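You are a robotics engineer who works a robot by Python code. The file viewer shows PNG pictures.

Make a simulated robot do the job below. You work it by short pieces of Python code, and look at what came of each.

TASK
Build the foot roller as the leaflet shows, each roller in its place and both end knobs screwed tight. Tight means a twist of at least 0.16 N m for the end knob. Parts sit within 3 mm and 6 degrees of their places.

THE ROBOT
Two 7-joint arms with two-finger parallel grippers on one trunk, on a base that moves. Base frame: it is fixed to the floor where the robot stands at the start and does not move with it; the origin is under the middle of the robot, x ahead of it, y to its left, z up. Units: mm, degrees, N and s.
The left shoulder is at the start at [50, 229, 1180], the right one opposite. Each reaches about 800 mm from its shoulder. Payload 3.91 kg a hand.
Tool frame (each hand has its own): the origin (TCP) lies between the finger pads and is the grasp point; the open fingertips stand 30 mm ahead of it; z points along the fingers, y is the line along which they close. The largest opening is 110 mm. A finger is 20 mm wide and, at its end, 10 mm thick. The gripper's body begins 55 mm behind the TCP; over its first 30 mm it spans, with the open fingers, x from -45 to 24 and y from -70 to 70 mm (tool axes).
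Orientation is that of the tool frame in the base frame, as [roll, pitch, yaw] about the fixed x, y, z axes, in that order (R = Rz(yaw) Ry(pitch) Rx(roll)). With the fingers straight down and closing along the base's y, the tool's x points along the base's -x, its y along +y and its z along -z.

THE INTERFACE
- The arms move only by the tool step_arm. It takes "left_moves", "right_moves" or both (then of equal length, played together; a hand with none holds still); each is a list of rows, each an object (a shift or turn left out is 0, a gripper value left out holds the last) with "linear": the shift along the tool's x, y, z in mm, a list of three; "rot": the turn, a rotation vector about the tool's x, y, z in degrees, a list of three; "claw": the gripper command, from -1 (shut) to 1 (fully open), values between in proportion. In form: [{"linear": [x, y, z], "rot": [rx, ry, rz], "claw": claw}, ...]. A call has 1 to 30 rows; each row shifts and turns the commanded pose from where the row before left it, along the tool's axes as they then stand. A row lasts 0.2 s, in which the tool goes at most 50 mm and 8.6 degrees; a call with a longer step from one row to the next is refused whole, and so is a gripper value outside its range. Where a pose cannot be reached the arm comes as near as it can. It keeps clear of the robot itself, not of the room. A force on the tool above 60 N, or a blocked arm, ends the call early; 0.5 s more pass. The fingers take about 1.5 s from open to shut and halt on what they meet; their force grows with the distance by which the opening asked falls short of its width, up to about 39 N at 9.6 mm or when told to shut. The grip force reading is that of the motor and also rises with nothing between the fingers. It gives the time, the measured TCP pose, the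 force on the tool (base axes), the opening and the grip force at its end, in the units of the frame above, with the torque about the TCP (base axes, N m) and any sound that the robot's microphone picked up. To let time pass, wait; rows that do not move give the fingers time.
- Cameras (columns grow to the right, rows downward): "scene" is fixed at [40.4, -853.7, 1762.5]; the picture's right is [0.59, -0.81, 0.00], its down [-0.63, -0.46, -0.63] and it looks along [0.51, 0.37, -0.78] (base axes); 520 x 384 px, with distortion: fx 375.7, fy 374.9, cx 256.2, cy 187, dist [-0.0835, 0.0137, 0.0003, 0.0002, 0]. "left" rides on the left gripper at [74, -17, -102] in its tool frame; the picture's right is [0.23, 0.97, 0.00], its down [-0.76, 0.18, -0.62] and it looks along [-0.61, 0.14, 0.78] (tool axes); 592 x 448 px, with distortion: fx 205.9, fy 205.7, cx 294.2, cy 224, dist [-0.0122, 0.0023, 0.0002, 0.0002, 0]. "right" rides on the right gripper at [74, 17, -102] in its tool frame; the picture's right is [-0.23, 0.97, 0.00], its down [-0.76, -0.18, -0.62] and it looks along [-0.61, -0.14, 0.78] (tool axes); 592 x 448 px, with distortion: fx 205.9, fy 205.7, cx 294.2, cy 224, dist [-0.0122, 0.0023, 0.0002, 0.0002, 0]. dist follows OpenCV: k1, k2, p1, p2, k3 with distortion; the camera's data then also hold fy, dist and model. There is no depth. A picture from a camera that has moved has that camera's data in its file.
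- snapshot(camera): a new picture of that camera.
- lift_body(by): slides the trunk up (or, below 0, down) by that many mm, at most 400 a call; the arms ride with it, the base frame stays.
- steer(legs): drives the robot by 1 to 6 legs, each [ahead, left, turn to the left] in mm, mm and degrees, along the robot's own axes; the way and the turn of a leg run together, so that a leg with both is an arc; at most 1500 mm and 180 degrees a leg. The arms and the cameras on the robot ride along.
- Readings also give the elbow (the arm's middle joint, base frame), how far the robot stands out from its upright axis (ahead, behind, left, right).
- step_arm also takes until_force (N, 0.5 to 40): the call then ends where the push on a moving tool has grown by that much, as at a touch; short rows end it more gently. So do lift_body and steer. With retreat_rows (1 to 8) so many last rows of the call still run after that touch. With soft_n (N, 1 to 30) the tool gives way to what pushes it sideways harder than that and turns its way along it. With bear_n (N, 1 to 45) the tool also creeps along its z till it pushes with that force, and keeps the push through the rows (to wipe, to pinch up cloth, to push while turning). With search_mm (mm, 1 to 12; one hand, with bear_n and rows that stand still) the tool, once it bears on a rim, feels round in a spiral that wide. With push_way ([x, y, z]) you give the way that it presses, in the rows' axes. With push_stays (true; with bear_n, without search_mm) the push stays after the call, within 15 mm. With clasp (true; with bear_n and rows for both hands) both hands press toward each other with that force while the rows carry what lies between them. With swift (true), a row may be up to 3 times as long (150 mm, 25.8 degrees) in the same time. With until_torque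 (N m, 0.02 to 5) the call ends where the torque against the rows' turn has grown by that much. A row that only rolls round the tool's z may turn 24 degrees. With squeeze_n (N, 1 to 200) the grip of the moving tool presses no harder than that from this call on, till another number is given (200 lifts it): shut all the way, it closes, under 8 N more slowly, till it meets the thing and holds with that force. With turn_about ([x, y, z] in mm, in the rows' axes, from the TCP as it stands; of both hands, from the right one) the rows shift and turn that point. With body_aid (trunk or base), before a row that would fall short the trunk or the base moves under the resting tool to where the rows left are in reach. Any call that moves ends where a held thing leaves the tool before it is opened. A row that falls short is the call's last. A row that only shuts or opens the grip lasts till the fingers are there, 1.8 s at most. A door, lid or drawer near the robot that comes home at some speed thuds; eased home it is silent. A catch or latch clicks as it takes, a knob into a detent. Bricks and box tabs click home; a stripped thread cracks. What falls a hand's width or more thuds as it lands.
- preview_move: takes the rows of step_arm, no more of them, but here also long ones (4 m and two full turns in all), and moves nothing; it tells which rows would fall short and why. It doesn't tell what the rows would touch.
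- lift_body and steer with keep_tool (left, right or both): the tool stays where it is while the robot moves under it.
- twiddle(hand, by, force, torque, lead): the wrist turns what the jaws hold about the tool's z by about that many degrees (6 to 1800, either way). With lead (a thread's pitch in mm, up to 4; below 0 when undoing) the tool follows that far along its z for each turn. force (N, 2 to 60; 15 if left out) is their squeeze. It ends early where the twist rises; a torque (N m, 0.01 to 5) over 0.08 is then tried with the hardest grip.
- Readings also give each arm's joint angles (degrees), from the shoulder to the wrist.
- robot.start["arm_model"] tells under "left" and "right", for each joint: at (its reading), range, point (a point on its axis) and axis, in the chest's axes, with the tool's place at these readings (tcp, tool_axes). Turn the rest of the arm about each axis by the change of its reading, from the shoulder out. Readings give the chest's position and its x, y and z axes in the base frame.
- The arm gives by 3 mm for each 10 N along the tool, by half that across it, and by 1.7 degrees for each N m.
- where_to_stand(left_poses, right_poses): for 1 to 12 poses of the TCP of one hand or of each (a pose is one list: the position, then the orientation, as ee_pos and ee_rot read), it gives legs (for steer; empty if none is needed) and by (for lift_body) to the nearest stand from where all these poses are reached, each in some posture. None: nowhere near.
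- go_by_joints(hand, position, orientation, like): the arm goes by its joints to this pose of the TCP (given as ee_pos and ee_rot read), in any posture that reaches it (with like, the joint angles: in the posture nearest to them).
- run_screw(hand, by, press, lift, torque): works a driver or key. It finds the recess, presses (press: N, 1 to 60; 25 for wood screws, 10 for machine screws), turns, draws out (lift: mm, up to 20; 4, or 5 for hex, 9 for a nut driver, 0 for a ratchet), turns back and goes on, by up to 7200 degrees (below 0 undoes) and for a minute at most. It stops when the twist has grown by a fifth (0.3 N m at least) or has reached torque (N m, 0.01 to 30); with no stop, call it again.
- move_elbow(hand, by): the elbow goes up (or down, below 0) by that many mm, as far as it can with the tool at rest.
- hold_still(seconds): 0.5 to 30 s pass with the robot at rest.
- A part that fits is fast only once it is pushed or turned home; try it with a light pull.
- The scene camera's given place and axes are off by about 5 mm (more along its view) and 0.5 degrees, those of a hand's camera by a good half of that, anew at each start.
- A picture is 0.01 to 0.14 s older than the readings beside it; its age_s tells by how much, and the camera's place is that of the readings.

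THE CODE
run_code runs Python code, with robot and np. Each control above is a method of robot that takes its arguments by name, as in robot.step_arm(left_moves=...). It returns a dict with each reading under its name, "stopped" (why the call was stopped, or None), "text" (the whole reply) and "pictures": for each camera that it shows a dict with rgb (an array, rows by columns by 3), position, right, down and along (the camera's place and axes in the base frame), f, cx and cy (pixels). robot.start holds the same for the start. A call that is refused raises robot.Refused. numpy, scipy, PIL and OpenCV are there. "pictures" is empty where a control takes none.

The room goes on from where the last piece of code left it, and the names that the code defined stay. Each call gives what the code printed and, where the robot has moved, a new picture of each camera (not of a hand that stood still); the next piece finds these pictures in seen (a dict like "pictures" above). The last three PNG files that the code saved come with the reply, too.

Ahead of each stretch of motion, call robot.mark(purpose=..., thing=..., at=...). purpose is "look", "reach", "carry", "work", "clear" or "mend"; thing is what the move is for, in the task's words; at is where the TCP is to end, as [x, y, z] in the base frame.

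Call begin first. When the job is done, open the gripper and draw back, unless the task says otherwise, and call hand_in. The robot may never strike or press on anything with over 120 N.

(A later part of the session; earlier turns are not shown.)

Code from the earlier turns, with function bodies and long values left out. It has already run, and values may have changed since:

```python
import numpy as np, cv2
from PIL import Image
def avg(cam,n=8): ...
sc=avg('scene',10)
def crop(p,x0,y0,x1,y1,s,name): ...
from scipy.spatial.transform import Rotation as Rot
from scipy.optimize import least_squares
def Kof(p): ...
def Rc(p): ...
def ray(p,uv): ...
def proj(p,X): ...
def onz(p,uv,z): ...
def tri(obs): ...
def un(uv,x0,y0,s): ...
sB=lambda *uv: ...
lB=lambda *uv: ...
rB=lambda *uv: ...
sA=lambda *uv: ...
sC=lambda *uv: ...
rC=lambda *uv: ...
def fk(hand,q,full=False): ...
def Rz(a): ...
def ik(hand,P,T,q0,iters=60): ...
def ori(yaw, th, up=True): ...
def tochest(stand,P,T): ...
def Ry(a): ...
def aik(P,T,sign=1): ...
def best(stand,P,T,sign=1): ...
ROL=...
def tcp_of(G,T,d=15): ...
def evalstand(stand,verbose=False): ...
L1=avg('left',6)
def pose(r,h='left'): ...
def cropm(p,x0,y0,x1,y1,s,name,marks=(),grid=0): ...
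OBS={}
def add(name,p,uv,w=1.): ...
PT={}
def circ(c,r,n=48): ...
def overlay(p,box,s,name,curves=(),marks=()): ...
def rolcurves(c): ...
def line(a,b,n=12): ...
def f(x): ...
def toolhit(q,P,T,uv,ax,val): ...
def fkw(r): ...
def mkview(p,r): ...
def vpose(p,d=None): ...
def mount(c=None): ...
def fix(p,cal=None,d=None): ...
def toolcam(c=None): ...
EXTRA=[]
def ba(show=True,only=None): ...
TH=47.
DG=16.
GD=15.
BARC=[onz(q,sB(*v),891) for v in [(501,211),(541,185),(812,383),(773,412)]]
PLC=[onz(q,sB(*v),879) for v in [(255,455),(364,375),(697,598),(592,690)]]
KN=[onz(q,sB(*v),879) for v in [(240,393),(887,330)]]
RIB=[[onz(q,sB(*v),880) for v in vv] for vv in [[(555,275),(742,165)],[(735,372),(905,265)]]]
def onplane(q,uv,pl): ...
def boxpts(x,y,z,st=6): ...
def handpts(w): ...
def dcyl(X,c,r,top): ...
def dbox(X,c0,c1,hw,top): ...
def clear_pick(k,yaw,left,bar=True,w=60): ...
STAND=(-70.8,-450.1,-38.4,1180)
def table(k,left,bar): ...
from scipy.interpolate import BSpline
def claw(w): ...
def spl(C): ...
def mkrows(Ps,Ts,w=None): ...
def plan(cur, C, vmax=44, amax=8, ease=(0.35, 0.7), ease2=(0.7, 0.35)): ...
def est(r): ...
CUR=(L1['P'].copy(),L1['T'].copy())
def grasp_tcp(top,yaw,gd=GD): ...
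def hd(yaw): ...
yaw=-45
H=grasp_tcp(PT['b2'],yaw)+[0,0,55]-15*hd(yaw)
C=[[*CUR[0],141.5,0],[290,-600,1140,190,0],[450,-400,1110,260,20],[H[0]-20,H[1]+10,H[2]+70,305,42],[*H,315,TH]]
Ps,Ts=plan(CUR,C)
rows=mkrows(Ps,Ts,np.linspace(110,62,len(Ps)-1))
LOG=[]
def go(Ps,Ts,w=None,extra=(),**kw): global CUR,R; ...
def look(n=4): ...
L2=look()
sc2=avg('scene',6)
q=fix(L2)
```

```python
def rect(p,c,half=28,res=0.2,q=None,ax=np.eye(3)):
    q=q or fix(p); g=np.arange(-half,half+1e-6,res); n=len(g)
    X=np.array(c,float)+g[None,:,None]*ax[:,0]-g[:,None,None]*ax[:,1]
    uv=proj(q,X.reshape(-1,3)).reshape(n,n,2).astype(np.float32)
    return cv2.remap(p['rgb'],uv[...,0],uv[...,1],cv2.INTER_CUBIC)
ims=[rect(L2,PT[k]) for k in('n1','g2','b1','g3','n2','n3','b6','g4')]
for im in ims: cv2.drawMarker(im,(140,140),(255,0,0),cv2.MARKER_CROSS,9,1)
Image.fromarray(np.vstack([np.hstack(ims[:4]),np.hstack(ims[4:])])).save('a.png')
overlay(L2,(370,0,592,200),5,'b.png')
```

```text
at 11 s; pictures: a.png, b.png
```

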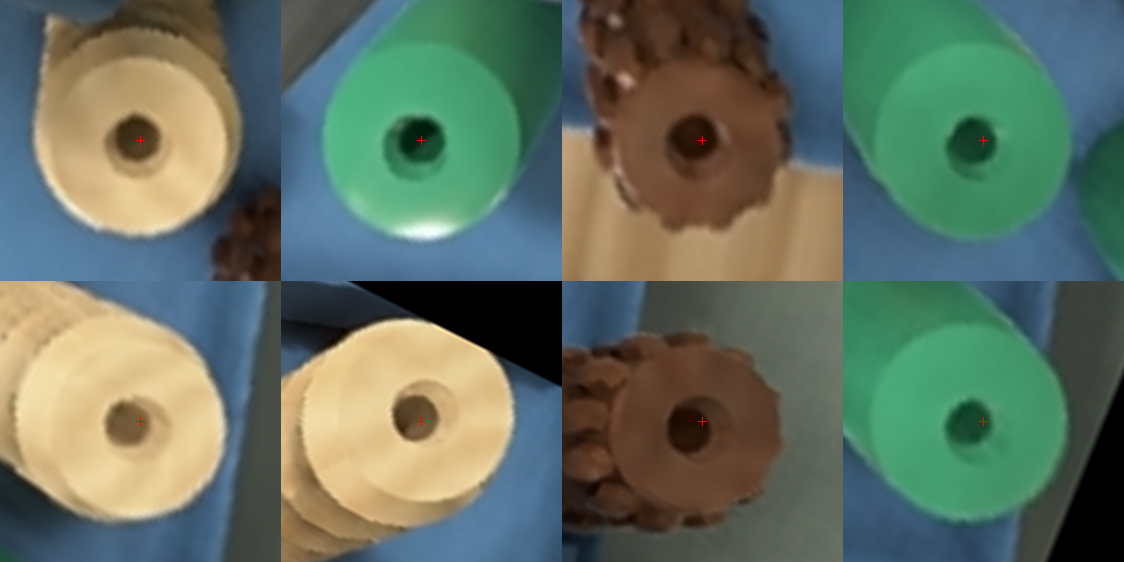

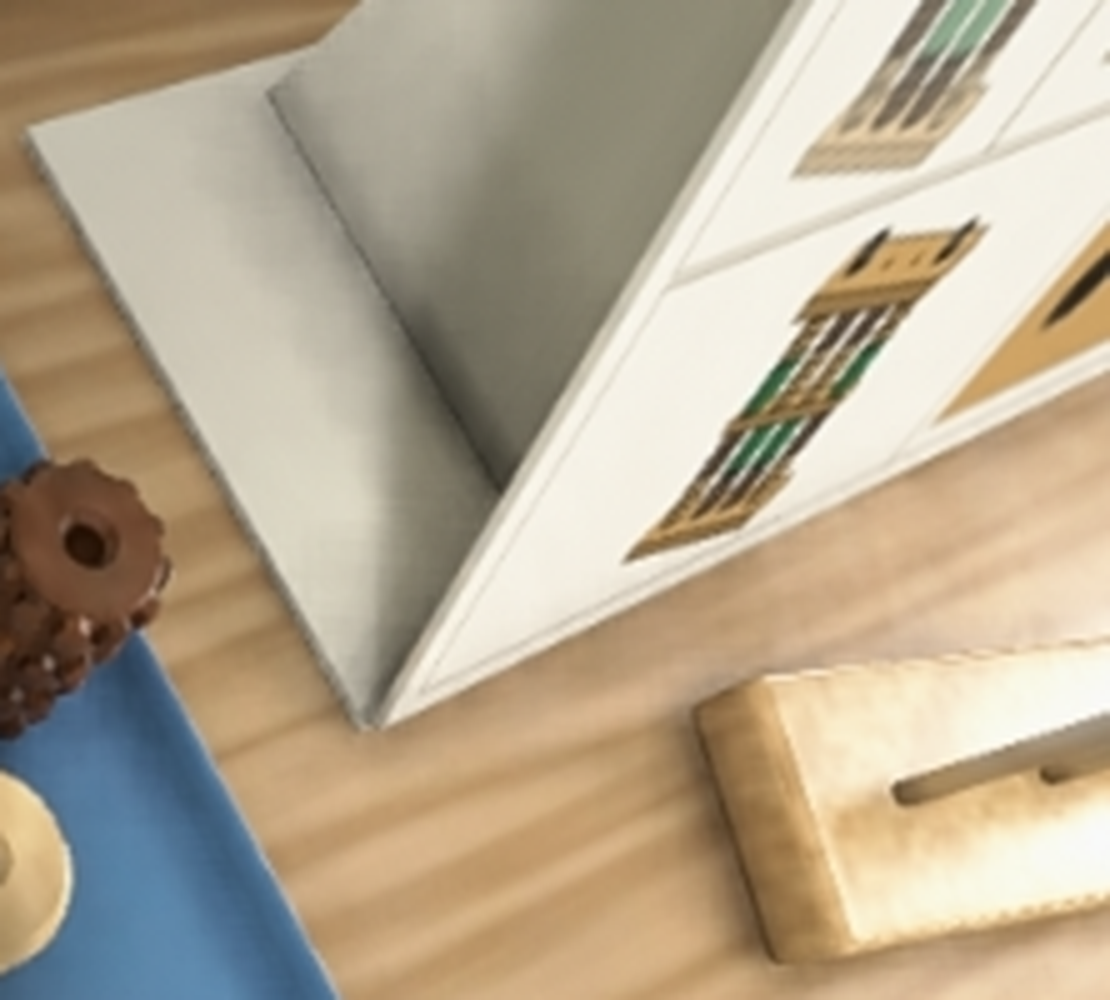

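```python
from scipy import ndimage as ndi
def bore(p,c,q=None,rad=4.5,srch=4,res=0.2,ax=np.eye(3),dbg=None,sign=1,mask=None):
    q=q or fix(p); half=rad+srch+4; im=rect(p,c,half,res,q,ax); g=np.log(im.astype(float).mean(2)+12); g=ndi.gaussian_filter(g,1.2); n=g.shape[0]; m=(n-1)/2
    yy,xx=np.mgrid[-int((rad+1.6)/res):int((rad+1.6)/res)+1,-int((rad+1.6)/res):int((rad+1.6)/res)+1]; rr=np.hypot(xx,yy)*res
    ko=((rr>rad+.2)&(rr<rad+1.4)).astype(float); ki=((rr<rad-.2)&(rr>rad-1.6)).astype(float)
    sc_=sign*cv2.filter2D(g,-1,ko/ko.sum()-ki/ki.sum()); Y,X=np.mgrid[:n,:n]; sc_[np.hypot(X-m,Y-m)*res>srch]=-9
    cy,cx=np.unravel_index(sc_.argmax(),sc_.shape); x=np.array([cx,cy,rad/res],float); a=np.linspace(0,2*np.pi,48,endpoint=False)
    gl=ndi.gaussian_filter(im.astype(float).mean(2),1.2)
    for it in range(2):
        t=x[2]+np.arange(-1.1,1.11,.05)/res
        pr=ndi.map_coordinates(gl,[x[1]+np.sin(a)[:,None]*t,x[0]+np.cos(a)[:,None]*t],order=1); d=sign*np.gradient(pr,axis=1)
        w=np.maximum(d-0.6*d.max(1,keepdims=True),0)+1e-9; te=(w*t).sum(1)/w.sum(1); E=np.stack([x[0]+np.cos(a)*te,x[1]+np.sin(a)*te],1)
        s=least_squares(lambda z:np.hypot(E[:,0]-z[0],E[:,1]-z[1])-z[2],x,loss='cauchy',f_scale=.15/res); x=s.x
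    X=np.array(c,float)+(x[0]-m)*res*ax[:,0]-(x[1]-m)*res*ax[:,1]
    if dbg is not None:
        k=2; o=cv2.resize(im,None,fx=k,fy=k,interpolation=cv2.INTER_CUBIC)
        for e in a: cv2.circle(o,(int(round((x[0]+x[2]*np.cos(e)+.5)*k-.5)),int(round((x[1]+x[2]*np.sin(e)+.5)*k-.5))),0,(255,0,0),-1)
        dbg.append(cv2.resize(o,(252,252)))
    return X,proj(q,X),x[2]*res,np.median(np.abs(s.fun))*res,sc_.max()
def sheet(ims,name,nc=5):
    ims=list(ims)+[np.zeros_like(ims[0])]*((-len(ims))%min(nc,len(ims))); nc=min(nc,len(ims))
    Image.fromarray(np.vstack([np.hstack(ims[i:i+nc]) for i in range(0,len(ims),nc)])).save(name)
OBS['b2old']=OBS.pop('b2'); PT['b2old']=PT.pop('b2')
dbg=[]
for k in('n1','g2','b1','g3','n2','n3','b6','g4','m0'):
    X,uv,rr,e,s=bore(L2,PT[k],dbg=dbg); print(k,X-PT[k],round(rr,2),round(e,2),round(s,2)); add(k,L2,uv,1.5)
for k,v,g in(('m1',(684,318),(272,359)),('m2',(618,268),(122,414))):
    X,uv,rr,e,s=bore(L2,onz(fix(L2),np.array(g)/2,891),dbg=dbg); print(k,X,round(rr,2)); add(k,L2,uv,1.5); add(k,sc,sB(*v))
add('rb0',L2,un((906,793),370,0,5),.7); add('rb1',L2,un((1052,772),370,0,5),.5)
sheet(dbg,'a.png',4)
ba()
```

```text
n1 [-0.68  0.41  0.  ] 4.58 0.1 0.72
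g2 [ 0.08 -0.01  0.  ] 4.58 0.06 0.82
b1 [-1.51  0.65  0.  ] 4.54 0.07 0.71
g3 [-1.96 -0.05  0.  ] 4.58 0.08 0.59
n2 [-2.66 -0.52  0.  ] 4.51 0.09 0.5
n3 [-1.18  0.65  0.  ] 4.57 0.06 0.72
b6 [-2.84 -1.84  0.  ] 4.49 0.12 0.7
g4 [-2.79 -0.32  0.  ] 4.41 0.14 0.53
m0 [0.57 2.08 0.  ] 4.76 0.05 0.83
m1 [ 714.25 -220.07  891.  ] 4.78
m2 [ 723.36 -162.96  891.  ] 4.8
s n1(0.1,0.5) 
l  [-0.07  0.04 -0.14  0.03  0.   -0.04]
r  
l n1(0.6,0.1) [-0.06 -0.05 -0.05 -0.03  0.03  0.03]
l  [ 0.02  0.01  0.26 -0.    0.    0.  ]
fingers [ 0.35  0.55  0.14  0.18  0.07 -0.22 -0.47 -0.02]
{'s': array([ 2.91,  2.71,  1.97, -0.05, -0.21, -0.23]), 'l': array([ 1.82,  0.48,  5.12,  0.17, -0.35, -0.07]), 'r': array([ 2.62,  1.44,  1.53, -0.11,  0.06, -0.05])} [908.33 875.22] sd [0.4  0.46 0.85 0.09 0.07 0.07] [1.01 1.16] mount [ 70.93 -14.42 -98.3 ]
{'g1': (430.6, -388.4, 908.3), 'g2': (517.2, -390.9, 908.4), 'g3': (695.9, -393.1, 908.4), 'g4': (765.8, -438.0, 908.4), 'n1': (608.1, -391.2, 908.0), 'n2': (767.1, -366.1, 908.3), 'n3': (778.3, -185.4, 908.3), 'n4': (794.9, -102.5, 908.3), 'n5': (715.5, -30.9, 908.3), 'n6': (645.8, -24.7, 908.3), 'b1': (648.0, -453.2, 908.3), 'b3': (648.7, -169.4, 908.3), 'b4': (459.7, -156.6, 908.3), 'b5': (480.2, -12.3, 908.3), 'b6': (822.4, -250.8, 908.4), 'p0': (533.4, -307.5, 878.6), 'p1': (536.2, -249.3, 878.8), 'p3': (543.1, -133.5, 878.3), 'p2': (538.8, -191.9, 879.3), 'rb3': (405.9, -823.3, 875.2), 'rb2': (429.9, -770.0, 875.2), 'rb1': (454.1, -716.9, 875.3), 'm0': (707.1, -277.2, 888.1), 'rb0': (478.0, -664.4, 875.2), 'bc0': (456.8, -615.5, 875.2), 'bc2': (424.0, -872.9, 875.2), 'bc3': (353.4, -840.8, 875.2), 'b2old': (630.0, -314.8, 905.7), 'm1': (718.1, -218.4, 885.1), 'm2': (732.0, -155.4, 878.1)}
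at 11 s; pictures: a.png
```

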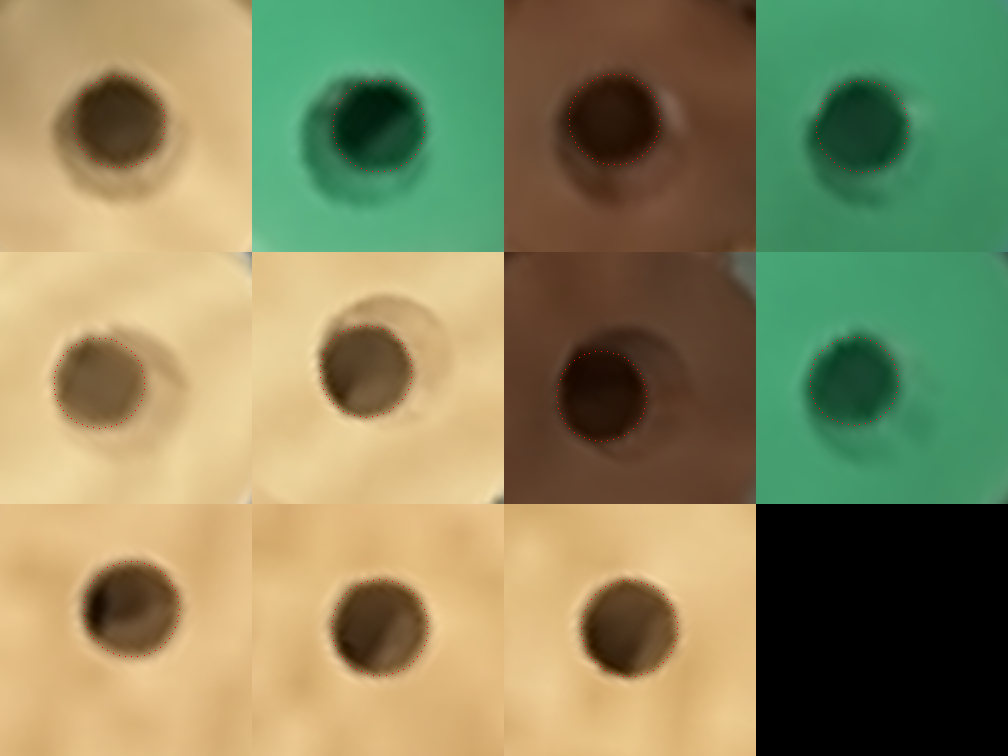

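```python
GD=13.
PT['b2']=np.array([647,-220,908.3]); LEFT=list(ROL)
def dcl(P,T,w,skip=(),bar=True):
    X=P+handpts(w)@T.T; d={j:dcyl(X,PT[j],21.5,911) for j in LEFT if j not in skip}
    d['plate']=dbox(X,(PLC[0]+PLC[1])/2,(PLC[2]+PLC[3])/2,40,879)
    if BARON: d['bar']=dbox(X,(BARC[0]+BARC[1])/2,(BARC[2]+BARC[3])/2,18,890)
    for i in (0,1): d[f'k{i}']=dcyl(X,KN[i],14,880); d[f'rib{i}']=dbox(X,*RIB[i],3,879)
    j=min(d,key=d.get); return round(d[j],1),j
BARON=True
def grasp_tcp(top,yaw,gd=None): return np.array(top)-[0,0,gd or GD]-DG*ori(yaw,TH)[:,2]
for y in range(-80,-30,10): print(y,dcl(grasp_tcp(PT['n1'],y),ori(y,TH),58,['n1']),best(STAND,grasp_tcp(PT['n1'],y),ori(y,TH))[0])
yaw=-62; Gp=grasp_tcp(PT['n1'],yaw)
C=[[*CUR[0],-45,TH],[*(Gp-35*hd(yaw)+[0,0,56]),-58,TH],[*(Gp-20*hd(yaw)+[0,0,35]),yaw,TH],[*Gp,yaw,TH]]
Ps,Ts=plan(CUR,C,vmax=25,ease=(.5,),ease2=(.7,.35))
for P,T in zip(Ps,Ts): print(P,dcl(P,T,60))
print(robot.preview_move(left_moves=mkrows(Ps,Ts))['text'])
```

```text
-80 (np.float64(24.0), 'g2') 65.0962552249357
-70 (np.float64(19.9), 'g2') 57.4699812855078
-60 (np.float64(14.8), 'g2') 50.7526691040207
-50 (np.float64(7.4), 'g2') 45.01048649095543
-40 (np.float64(-0.5), 'g2') 39.0064268629103
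[ 609.11 -297.87  959.6 ] (np.float64(40.6), 'n1')
[ 604.39 -309.09  959.73] (np.float64(35.0), 'n1')
[ 596.68 -331.9   956.72] (np.float64(25.5), 'n1')
[ 593.76 -353.26  945.98] (np.float64(13.9), 'n1')
[ 596.85 -368.86  927.74] (np.float64(7.7), 'n1')
[ 600.63 -377.08  913.31] (np.float64(8.5), 'n1')
[ 602.62 -380.86  905.94] (np.float64(8.5), 'n1')
every row is in reach
at 11 s; pictures: scene
```

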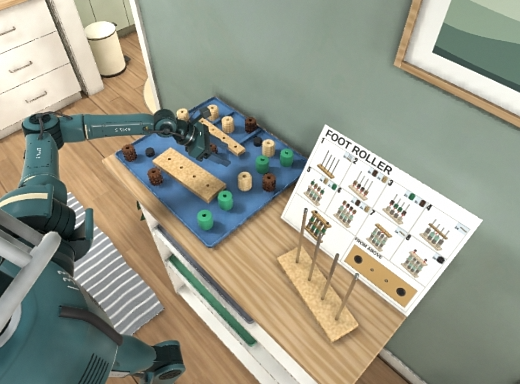

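```python
robot.mark(purpose='reach',thing='natural roller (layer 1)',at=[float(a) for a in Gp])
go(Ps,Ts,62)
L3=look()
dbg=[]
for k in('n1','b1','g3','n2','g4','g2'):
    uv=proj(fix(L3),PT[k])
    if 8<uv[0]<584 and 8<uv[1]<235:
        X,uv,rr,e,s=bore(L3,PT[k],dbg=dbg); print(k,uv,X-PT[k],round(rr,2),round(e,2),round(s,2))
sheet(dbg,'a.png',4)
overlay(L3,(0,0,592,300),2,'b.png',[circ(PT[k]+[0,0,2.5],19,24) for k in ROL])
```

```text
t=12.2 n=6 stop=None tcp=[ 601.02 -382.22  904.92] err=[-1.59 -1.36 -1.02] aerr=[ 0.   -0.03 -0.04] fk-read=[0.04 0.27 0.18] F=[0.7, -0.4, 0.1] w=61.8 g=0.1 q=[99.6, 85.7, -127.0, 92.5, -53.6, 20.7, -46.8] chest=1178.1
   >> left joints allow a turn about the tool's z of: [120.0, -220.0]
n1 [293.2 196.3] [-0.14  0.12  0.  ] 4.67 0.03 0.44
b1 [302.65  84.57] [-0.1  -0.46  0.  ] 4.66 0.07 0.87
g3 [174.36  97.61] [ 0.21 -0.25  0.  ] 4.76 0.08 0.72
n2 [28.46 43.98] [ 1.69 -0.23  0.  ] 4.5 0.07 0.59
at 12 s; pictures: scene, left, a.png, b.png
```

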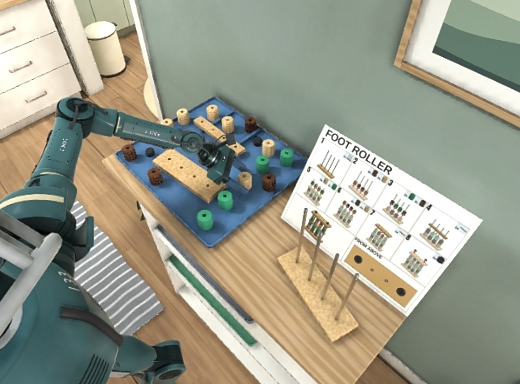

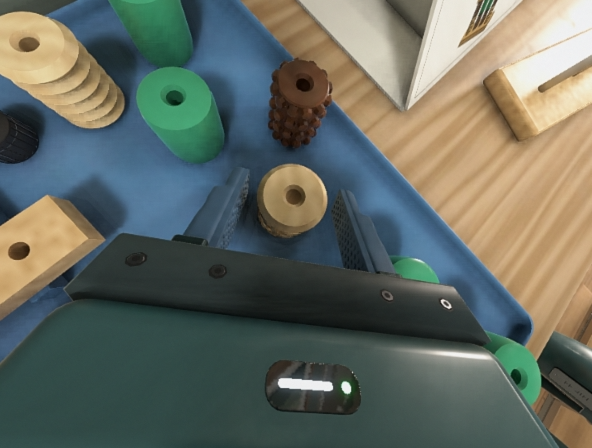

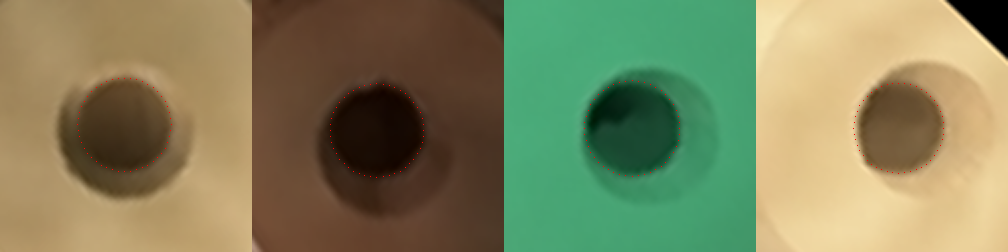

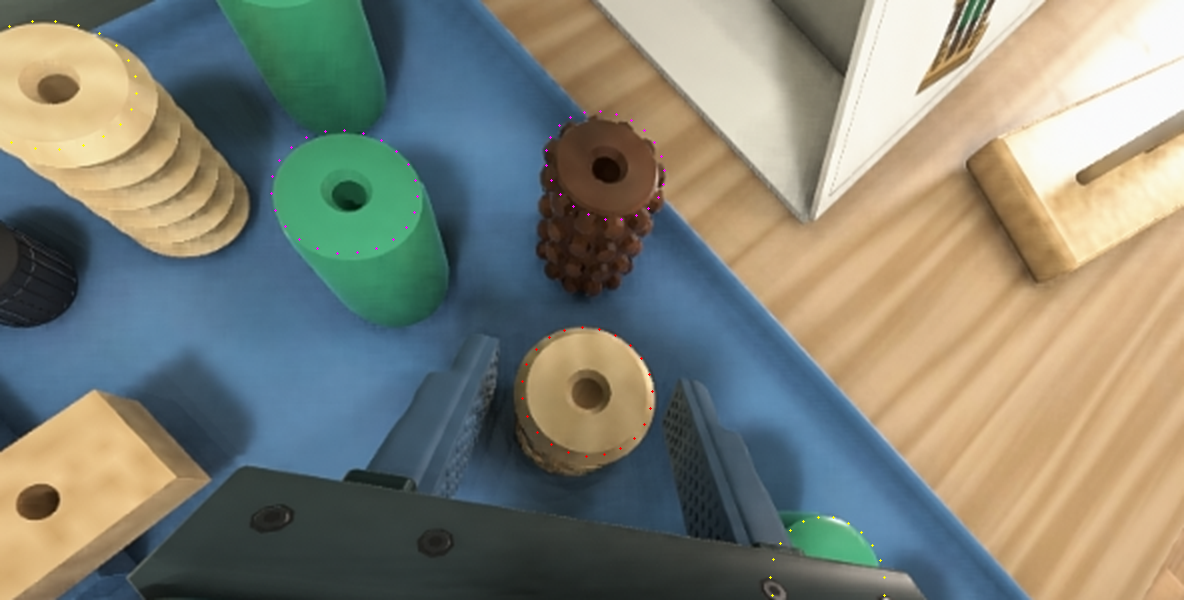

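```python
for k in('n1','b1','g3','n2'):
    X,uv,rr,e,s=bore(L3,PT[k]); add(k,L3,uv,2 if k!='n2' else 1)
X,uv,rr,e,s=bore(L3,PT['m0'],dbg=dbg); print(X-PT['m0'],rr); add('m0',L3,uv,1.5)
add('rb0',L3,un((1085,177),0,0,2),.5)
ba(only=['n1','m0','rb'])
P3,T3=vpose(L3); print('bore in tool',T3.T@(PT['n1']-P3), 'nominal',np.array([0,0,DG])+ori(0,TH).T@[0,0,GD])
dy=(T3.T@(PT['n1']-P3))[1]
P,T=CUR; go([P,P+T[:,1]*dy],[T,T],50,extra=[{'claw':-1}])
L4=look(); dbg=[]
X,uv,rr,e,s=bore(L4,PT['n1'],dbg=dbg); P4,T4=vpose(L4); print(X,uv,rr,'in tool',T4.T@(X-P4))
for k in('b1','g3','n2','m0'):
    X,uv,rr,e,s=bore(L4,PT[k],dbg=dbg); print(k,X-PT[k])
sheet(dbg,'a.png')
```

```text
[1.36 2.13 0.  ] 4.994221823924244
s n1(0.2,0.5) m0(-0.0,-0.5) 
l  [-0.07 -0.06  0.14  0.01 -0.01 -0.06]
r  
l n1(0.5,0.1) b1(0.4,-0.2) b6(-0.4,-0.1) m0(0.6,0.1) [ 0.07  0.04  0.08 -0.01  0.02  0.02]
l  [-0.19  0.2   0.47  0.    0.   -0.04]
l rb0(-0.5,-0.1) [ 0.09 -0.21 -0.71 -0.02  0.01  0.07]
fingers [ 0.32  0.26  0.07 -0.04  0.14 -0.39 -0.42 -0.15]
{'s': array([ 2.57,  2.39,  2.59, -0.05, -0.22, -0.21]), 'l': array([ 1.62,  0.79,  5.27,  0.25, -0.28, -0.07]), 'r': array([ 3.19,  1.48,  1.2 , -0.12,  0.03, -0.04])} [908.89 876.1 ] sd [0.39 0.44 0.83 0.08 0.06 0.07] [0.95 1.06] mount [ 70.56 -14.53 -98.37]
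{'n1': (607.9, -390.7, 908.6), 'rb3': (405.4, -822.4, 876.1), 'rb2': (429.4, -769.3, 876.1), 'rb1': (453.6, -716.2, 876.1), 'm0': (705.8, -277.0, 890.2), 'rb0': (477.3, -663.8, 876.1)}
bore in tool [10.59 -1.66  4.9 ] nominal [9.51 0.   7.13]
t=13.3 n=2 stop=None tcp=[ 603.11 -380.3   905.11] err=[-0.98 -0.22 -0.82] aerr=[-0.03  0.08 -0.01] fk-read=[-0.45 -0.92 -0.6 ] F=[-0.6, 0.2, 0.0] w=40.4 g=38.8 q=[99.3, 85.6, -126.7, 91.9, -52.4, 21.1, -47.9] chest=1178.1
   >> left joints allow a turn about the tool's z of: [120.0, -220.0]
[ 608.17 -389.95  908.57] [296.31 196.51] 4.645523795230335 in tool [10.31  0.23  5.9 ]
b1 [-0.61 -0.19  0.  ]
g3 [-0.44  0.06  0.  ]
n2 [-0.13 -0.03  0.  ]
m0 [-0.3   0.42  0.  ]
at 13 s; pictures: scene, left, a.png
```

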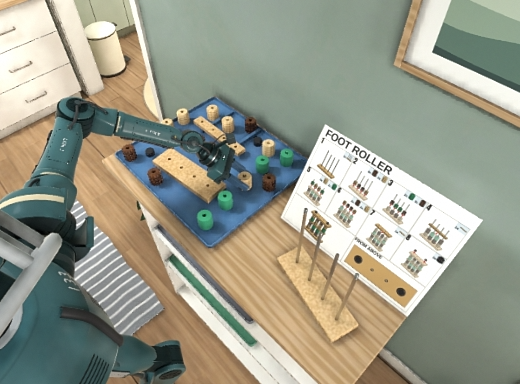

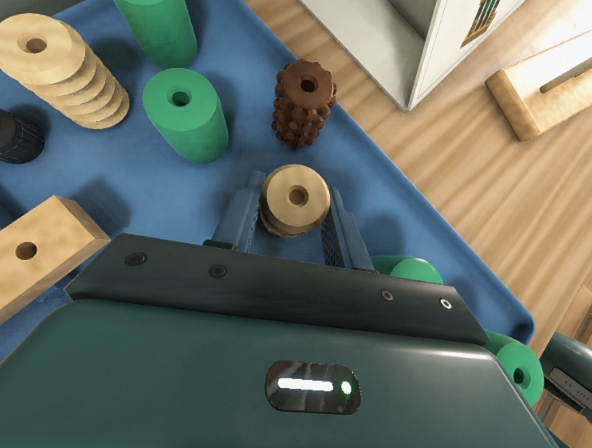

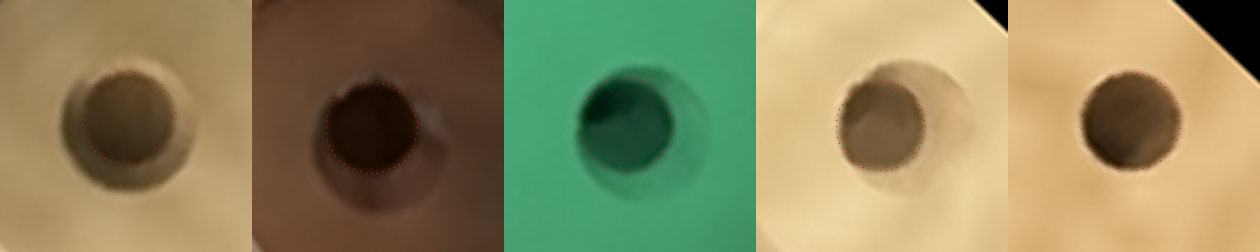

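```python
for k in('b1','g3','n2','m0'):
    X,uv,rr,e,s=bore(L4,PT[k]); add(k,L4,uv,1)
HB=T4.T@(bore(L4,PT['n1'])[0]-P4)   # bore in the tool frame
LEFT.remove('n1'); YR=-24.4; RH=45.
def tcp_for(b,yaw=None): return np.array(b,float)-ori(YR if yaw is None else yaw,TH)@HB
Hh=tcp_for([*PT['rb0'][:2],1113+RH+15]); pre=Hh-70*hd(YR)
P=CUR[0]
C=[[*P,-62,TH],[*(P+[0,0,70]),-62,TH],[P[0]-60,P[1]-30,1100,-50,TH],[pre[0]+10,pre[1]+90,pre[2],-30,TH],[*pre,YR,TH]]
Ps,Ts=plan(CUR,C); print(len(Ps),[dcl(P,T,42)[0] for P,T in zip(Ps,Ts)][:5])
pv=robot.preview_move(left_moves=mkrows(Ps+[Hh,Hh-[0,0,120],Hh-[0,0,250]],Ts+[Ts[-1]]*3)); print(pv['text'])
if 'every row' in pv['text']:
    robot.mark(purpose='carry',thing='natural roller onto rod 1 (layer 1)',at=[float(a) for a in tcp_for([*PT['rb0'][:2],876+RH])])
    go(Ps,Ts); L5=look(6)
    overlay(L5,(100,0,592,300),3,'a.png',[],[[*PT[f'rb{i}'][:2],z] for i in range(4) for z in(876,1113 if i in(0,3) else 1100)])
```

```text
14 [np.float64(17.1), np.float64(28.5), np.float64(40.5), np.float64(63.7), np.float64(93.7)]
every row is in reach
t=16.4 n=13 stop=None tcp=[ 401.67 -629.89 1166.87] err=[-1.69  0.09 -2.61] aerr=[ 0.23  0.01 -0.22] fk-read=[-0.05 -1.36  0.11] F=[0.3, 0.1, -1.7] w=40.4 g=38.9 q=[117.2, 39.4, -96.4, 120.4, -113.2, 92.0, 92.8] chest=1180.1
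   >> left joints allow a turn about the tool's z of: [270.0, -90.0]
at 16 s; pictures: scene, left, a.png
```

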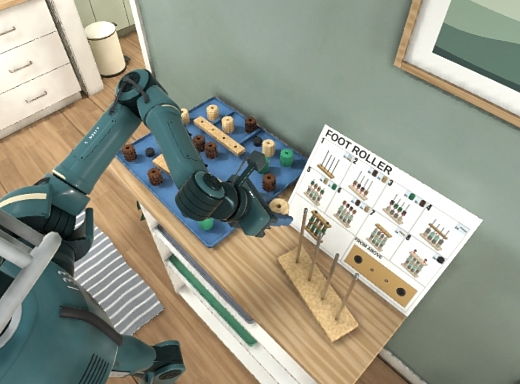

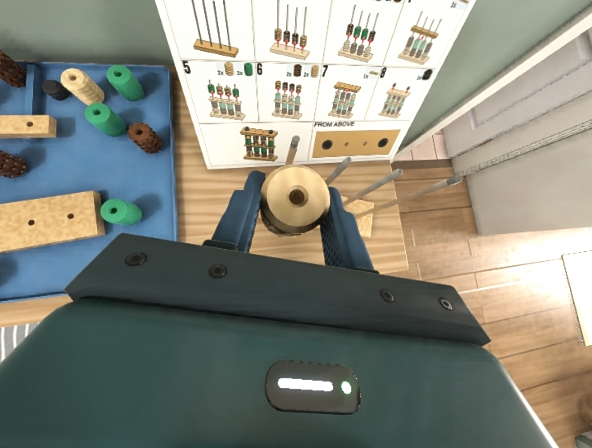

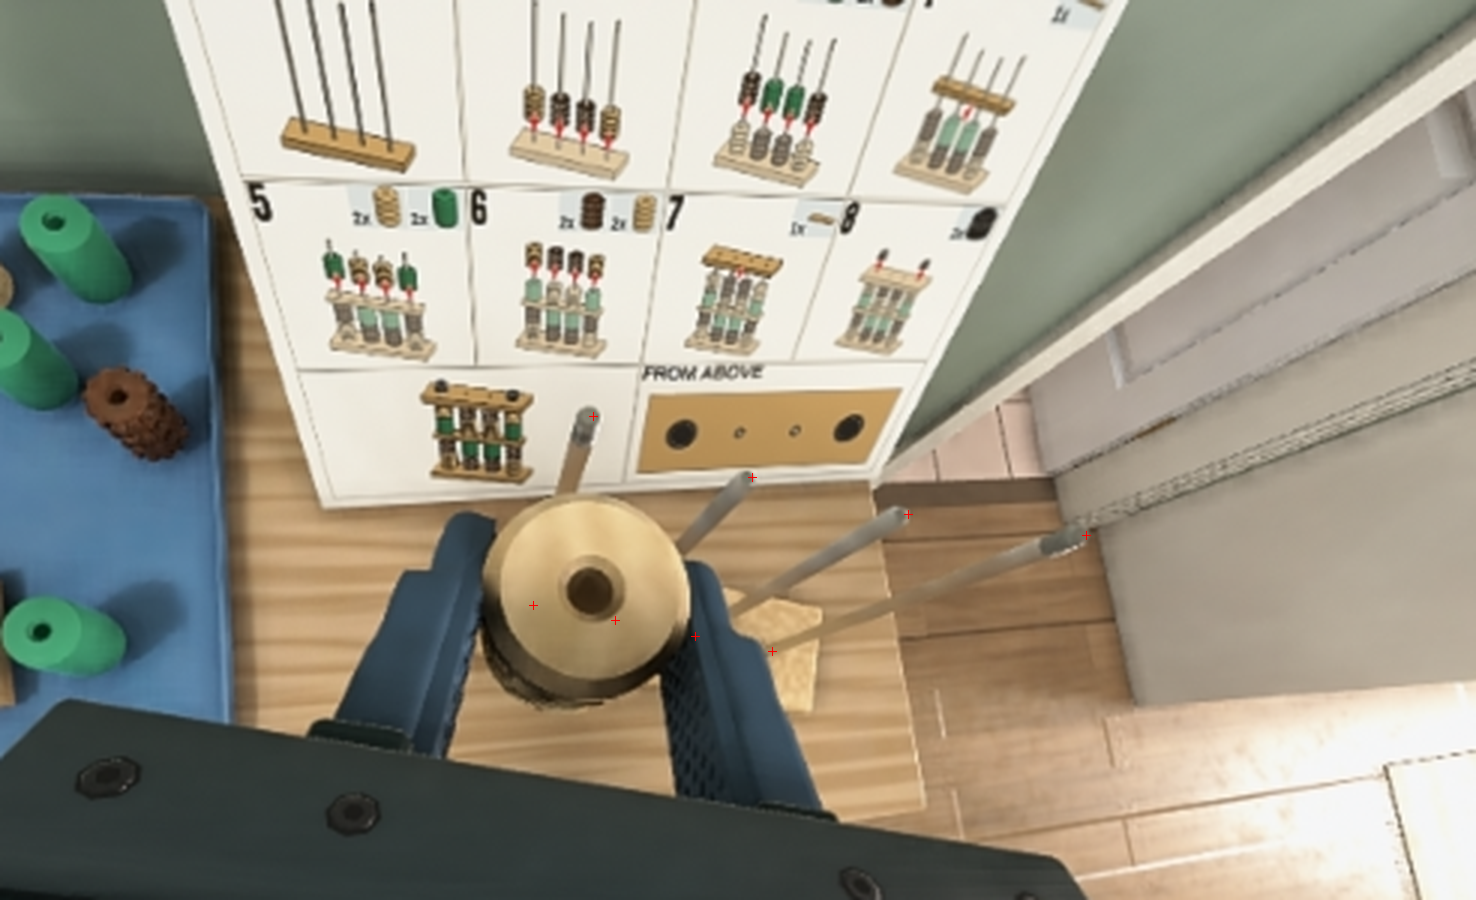

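```python
overlay(L5,(275,125,385,205),12,'a.png')
overlay(L5,(365,160,475,245),12,'b.png')
sc3=avg('scene',10); sc3['cam']='s'
overlay(sc3,(290,200,370,290),14,'c.png')
dbg=[]; P5,T5=vpose(L5); X,uv,rr,e,s=bore(L5,P5+T5@HB); print(uv,rr,T5.T@(X-P5),HB)
print(L5['raw'][:3])
```

```text
[296.22 196.52] 4.598699070897359 [10.3   0.18  5.89] [10.31  0.23  5.9 ]
(array([ 401.7, -629. , 1166.8]), array([ 402.66, -628.8 , 1166.31]), array([ 401.65, -630.36, 1166.91]))
at 16 s; pictures: a.png, b.png, c.png
```

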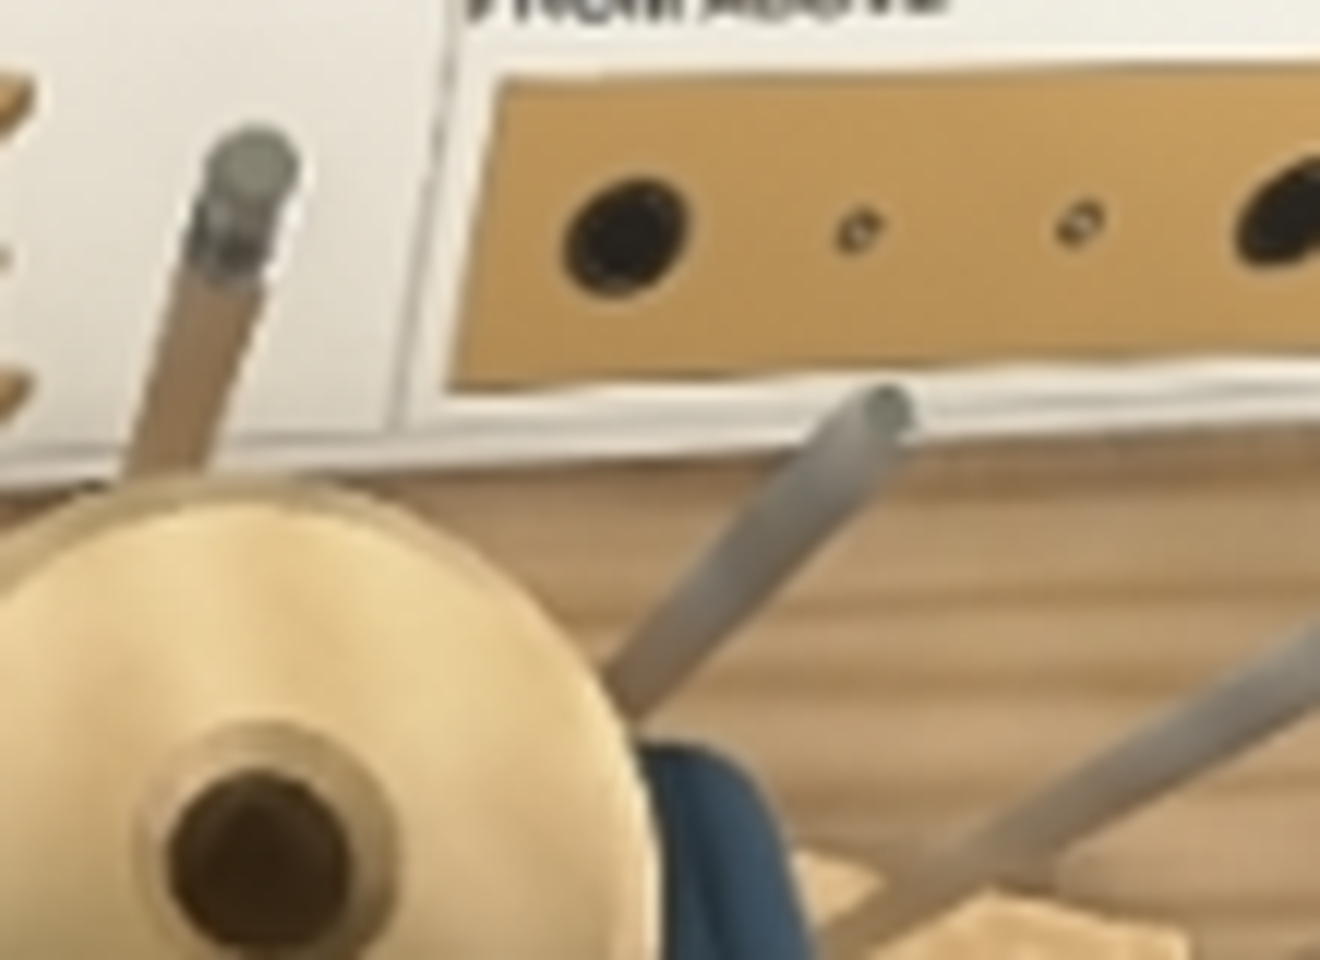

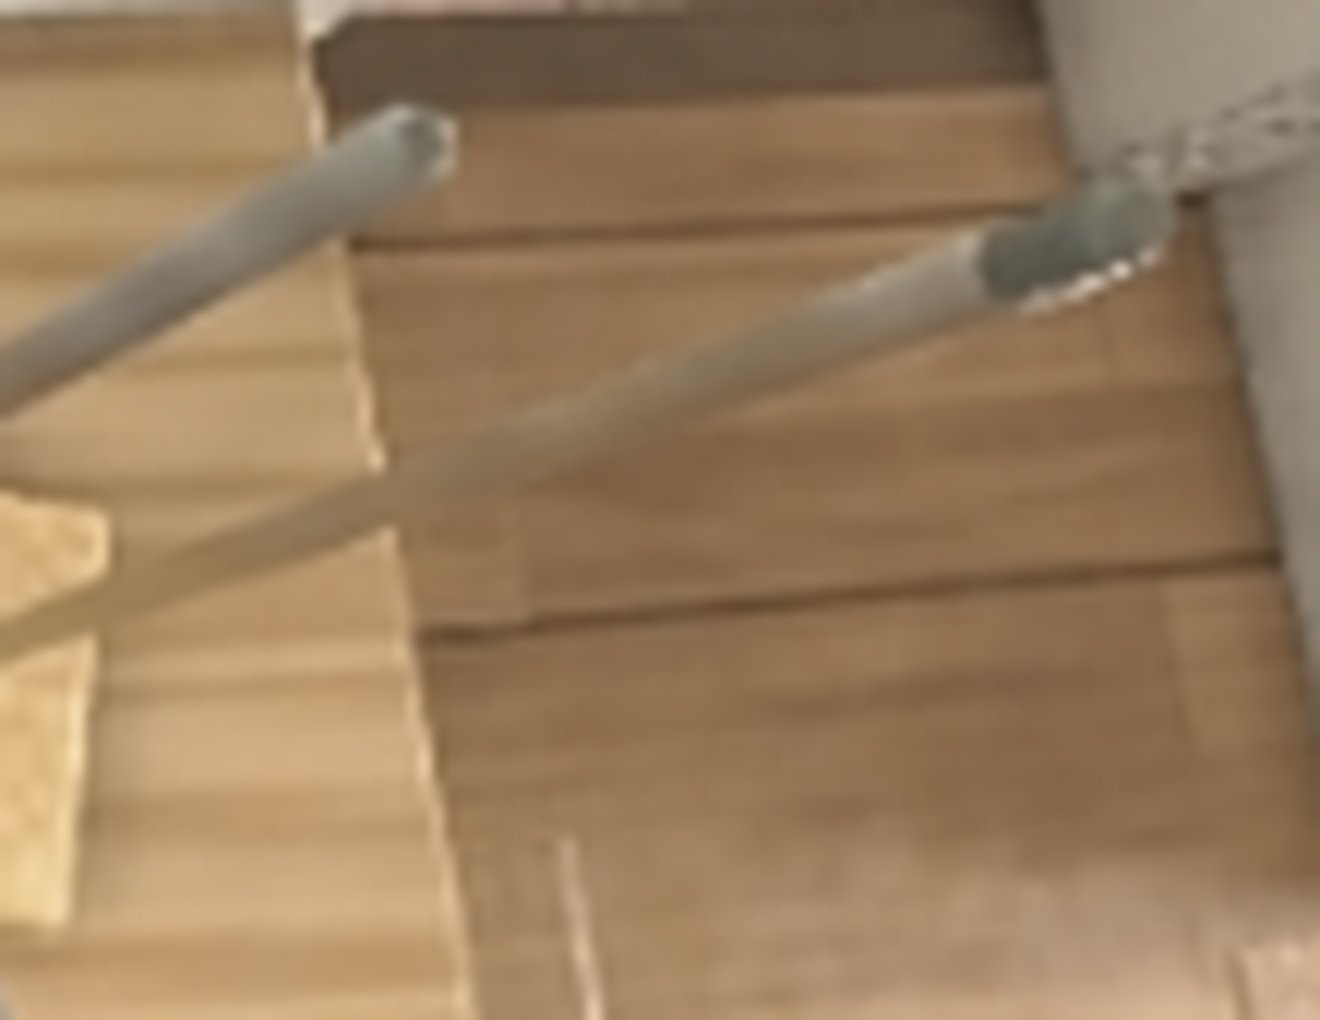

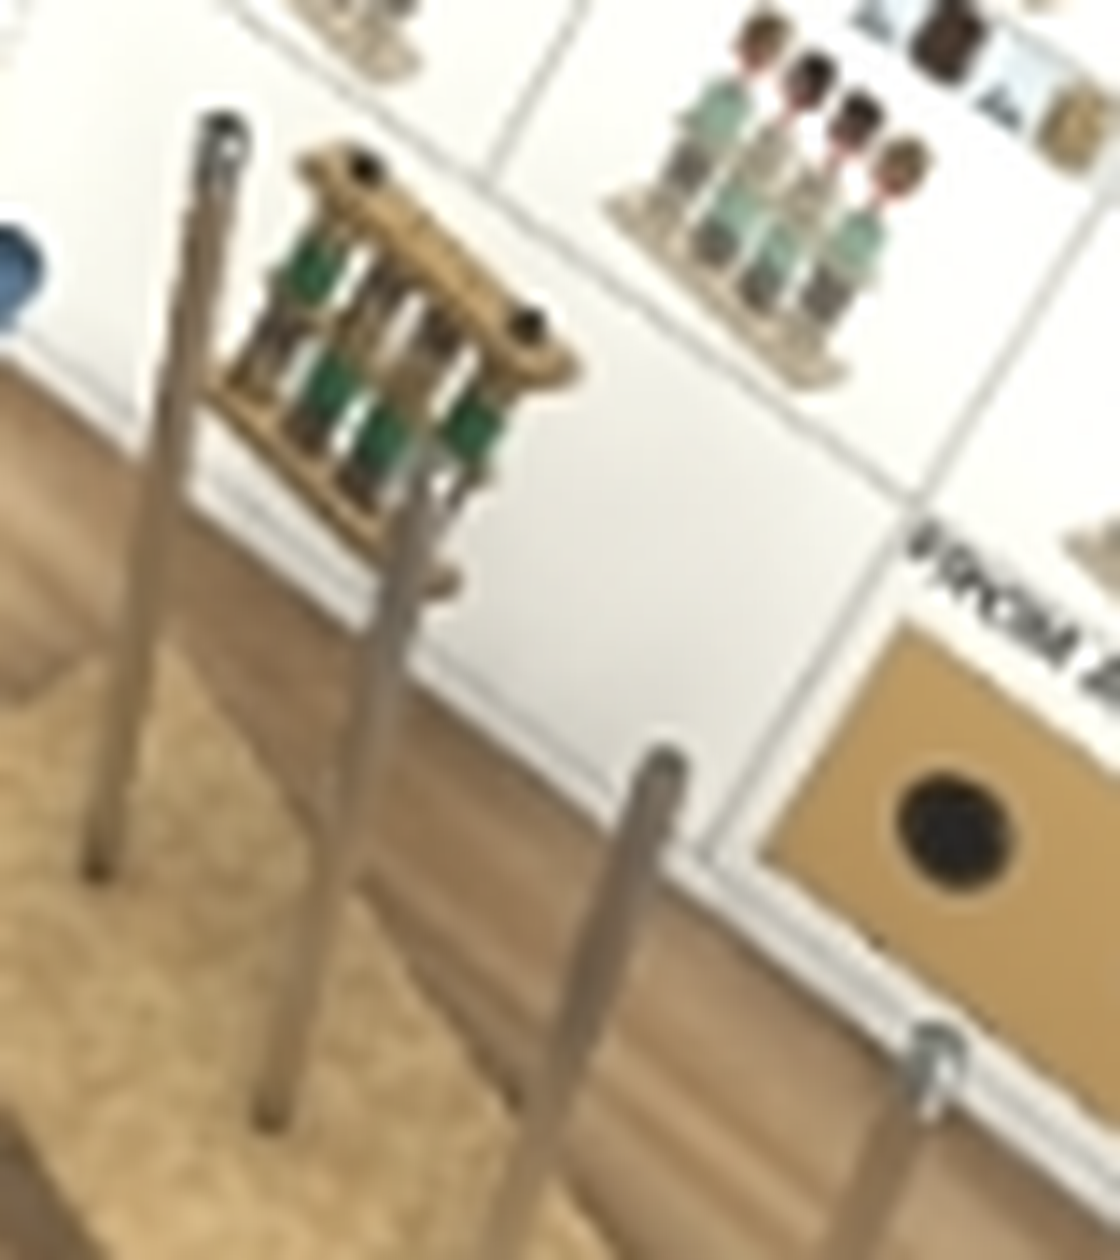

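```python
add('rt0',L5,un((254,160),275,125,12),1.5); add('rt1',L5,un((887,408),275,125,12),1.5); add('rt2',L5,un((428,142),365,160,12),1.2); add('rt3',L5,un((1135,212),365,160,12),.7)
add('rt0',sc3,un((225,133),290,200,14)); add('rt2',sc3,un((664,764),290,200,14)); add('rt3',sc3,un((940,1043),290,200,14)); add('rt1',sc3,un((437,452),290,200,14),.3)
add('bc2',L5,un((110,514),365,160,12),.7); add('bc3',L5,un((66,930),365,160,12),.7)
add('ld0',L5,un((626,237),275,125,12),1.5); add('ld0',sc3,un((955,830),290,200,14),1.5)
add('lc0',L5,un((447,390),275,125,12)); add('lc0',sc3,un((758,860),290,200,14))
add('lc1',L5,un((502,79),275,125,12)); add('lc1',sc3,un((905,618),290,200,14))
dbg=[]
for k in('b1','g3','g4','n2','g2','p0','p1','m0'):
    X,uv,rr,e,s=bore(L5,PT[k],dbg=dbg); print(k,X-PT[k],round(rr,2),round(e,2)); add(k,L5,uv,1.2)
def rodcon(g):
    B=np.array([g(f'rb{i}') for i in range(4)]); Tt=np.array([g(f'rt{i}') for i in range(4)])
    return np.r_[(B-Tt)[:,:2].ravel()/.2,(Tt[:-2]-2*Tt[1:-1]+Tt[2:])[:,:2].ravel()/.1,(Tt[0,2]-Tt[3,2])/.1,(Tt[1,2]-Tt[2,2])/.1]
def holecon(g):
    M=np.array([g(f'm{i}') for i in range(3)]); Pp=np.array([g(f'p{i}') for i in range(4)]); pit=np.linalg.norm((g('rt0')-g('rt3'))[:2])/3
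    return np.r_[(M[0]-2*M[1]+M[2])/.1,(M[0,2]-M[2,2])/.3,(Pp[:-2]-2*Pp[1:-1]+Pp[2:]).ravel()/.1,(Pp[0,2]-Pp[3,2])/.3,(np.linalg.norm(M[0]-M[2])/2-pit)/.05,(np.linalg.norm(Pp[0]-Pp[3])/3-pit)/.05]
EXTRA[:]=[rodcon,holecon]
ba(only=['rt','rb','m0','m1','m2','p0','p3','ld','lc'])
print(np.linalg.norm(PT['rt0']-PT['rt3'])/3)
```

```text
b1 [0.96 0.33 0.  ] 4.52 0.13
g3 [1.61 0.39 0.  ] 4.39 0.11
g4 [1.16 1.18 0.  ] 5.04 0.15
n2 [1.48 0.71 0.  ] 4.49 0.08
g2 [0.59 0.17 0.  ] 4.53 0.08
p0 [0.99 1.39 0.  ] 4.76 0.1
p1 [1.03 1.39 0.  ] 4.61 0.08
m0 [1.29 0.94 0.  ] 4.65 0.05
s n1(0.2,0.5) m0(0.1,-0.4) bc3(-0.3,-0.5) 
l  [-0.24 -0.07  0.27  0.   -0.   -0.07]
r  
l g3(-0.4,-0.3) n1(0.6,0.1) [ 0.49  0.26 -0.09 -0.06  0.05  0.01]
l m0(-1.6,0.2) m1(-0.9,0.0) [ 0.02  0.41  0.48  0.01  0.01 -0.06]
l bc2(0.5,0.5) bc3(0.8,0.3) rt2(-0.2,-0.5) rt3(0.3,0.5) [-0.77  0.01  0.2  -0.05  0.03 -0.03]
l rb0(-0.8,-0.1) [ 0.19 -0.18 -0.74 -0.02 -0.    0.06]
l  [ 0.76 -0.12 -0.35 -0.01  0.    0.01]
s rt1(-0.3,0.9) rt3(0.2,0.5) 
fingers [ 0.41  0.12  0.14 -0.13  0.41 -0.44 -0.19 -0.19]
{'s': array([ 2.99,  2.58,  2.39, -0.04, -0.24, -0.23]), 'l': array([ 1.34,  0.79,  5.46,  0.24, -0.23, -0.08]), 'r': array([ 3.16,  1.47,  1.28, -0.12,  0.06, -0.06])} [908.65 876.19] sd [0.33 0.37 0.81 0.06 0.05 0.06] [0.87 0.96] mount [ 70.38 -14.78 -98.23]
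{'p0': (532.9, -307.1, 879.5), 'p3': (542.2, -132.6, 879.5), 'rb3': (405.6, -822.0, 876.2), 'rb2': (429.7, -769.0, 876.2), 'rb1': (453.9, -715.9, 876.2), 'm0': (707.9, -275.6, 887.5), 'rb0': (478.0, -662.9, 876.4), 'm1': (717.0, -218.1, 887.2), 'm2': (726.2, -160.5, 886.8), 'rt0': (478.1, -662.8, 1111.6), 'rt1': (453.9, -715.9, 1097.4), 'rt2': (429.7, -768.9, 1097.4), 'rt3': (405.6, -822.0, 1111.6), 'ld0': (565.5, -792.2, 899.6), 'lc0': (555.5, -763.1, 872.0), 'lc1': (583.1, -766.6, 926.3)}
58.285809004204424
at 16 s; pictures: none, as the robot has not moved
```

```python
RT=np.array([PT[f'rt{i}'] for i in range(4)]); d_=RT[3]-RT[0]; YR=np.degrees(np.arctan2(d_[1],d_[0]))+90; print(YR)
CUR=vpose(L5)
Hh=tcp_for(RT[0]+[0,0,RH+12])
Ps,Ts=plan(CUR,[[*CUR[0],YR,TH],[*Hh,YR,TH]],vmax=30,ease=(.5,),ease2=(.6,.25))
go(Ps,Ts); L6=look(6)
overlay(L6,(100,0,592,300),3,'a.png',[],list(RT)+[PT[k] for k in('ld0','lc0','lc1','b1','g3','g4','g2','p0','m0')])
print(L6['raw'][:3],Hh)
```

```text
-24.486993601666327
t=17.7 n=5 stop=None tcp=[ 470.43 -656.94 1167.3 ] err=[2.58 0.98 2.25] aerr=[-0.05 -0.09  0.36] fk-read=[-0.42 -1.45 -1.08] F=[-0.8, 0.1, -0.2] w=40.4 g=39.2 q=[113.6, 38.8, -97.5, 106.8, -117.0, 85.0, 82.7] chest=1180.1
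   >> left joints allow a turn about the tool's z of: [260.0, -120.0]
(array([ 470.7, -656. , 1168. ]), array([ 470.68, -655.36, 1166.76]), array([ 470.28, -657.45, 1166.92])) [ 467.84 -657.92 1165.05]
at 18 s; pictures: scene, left, a.png
```

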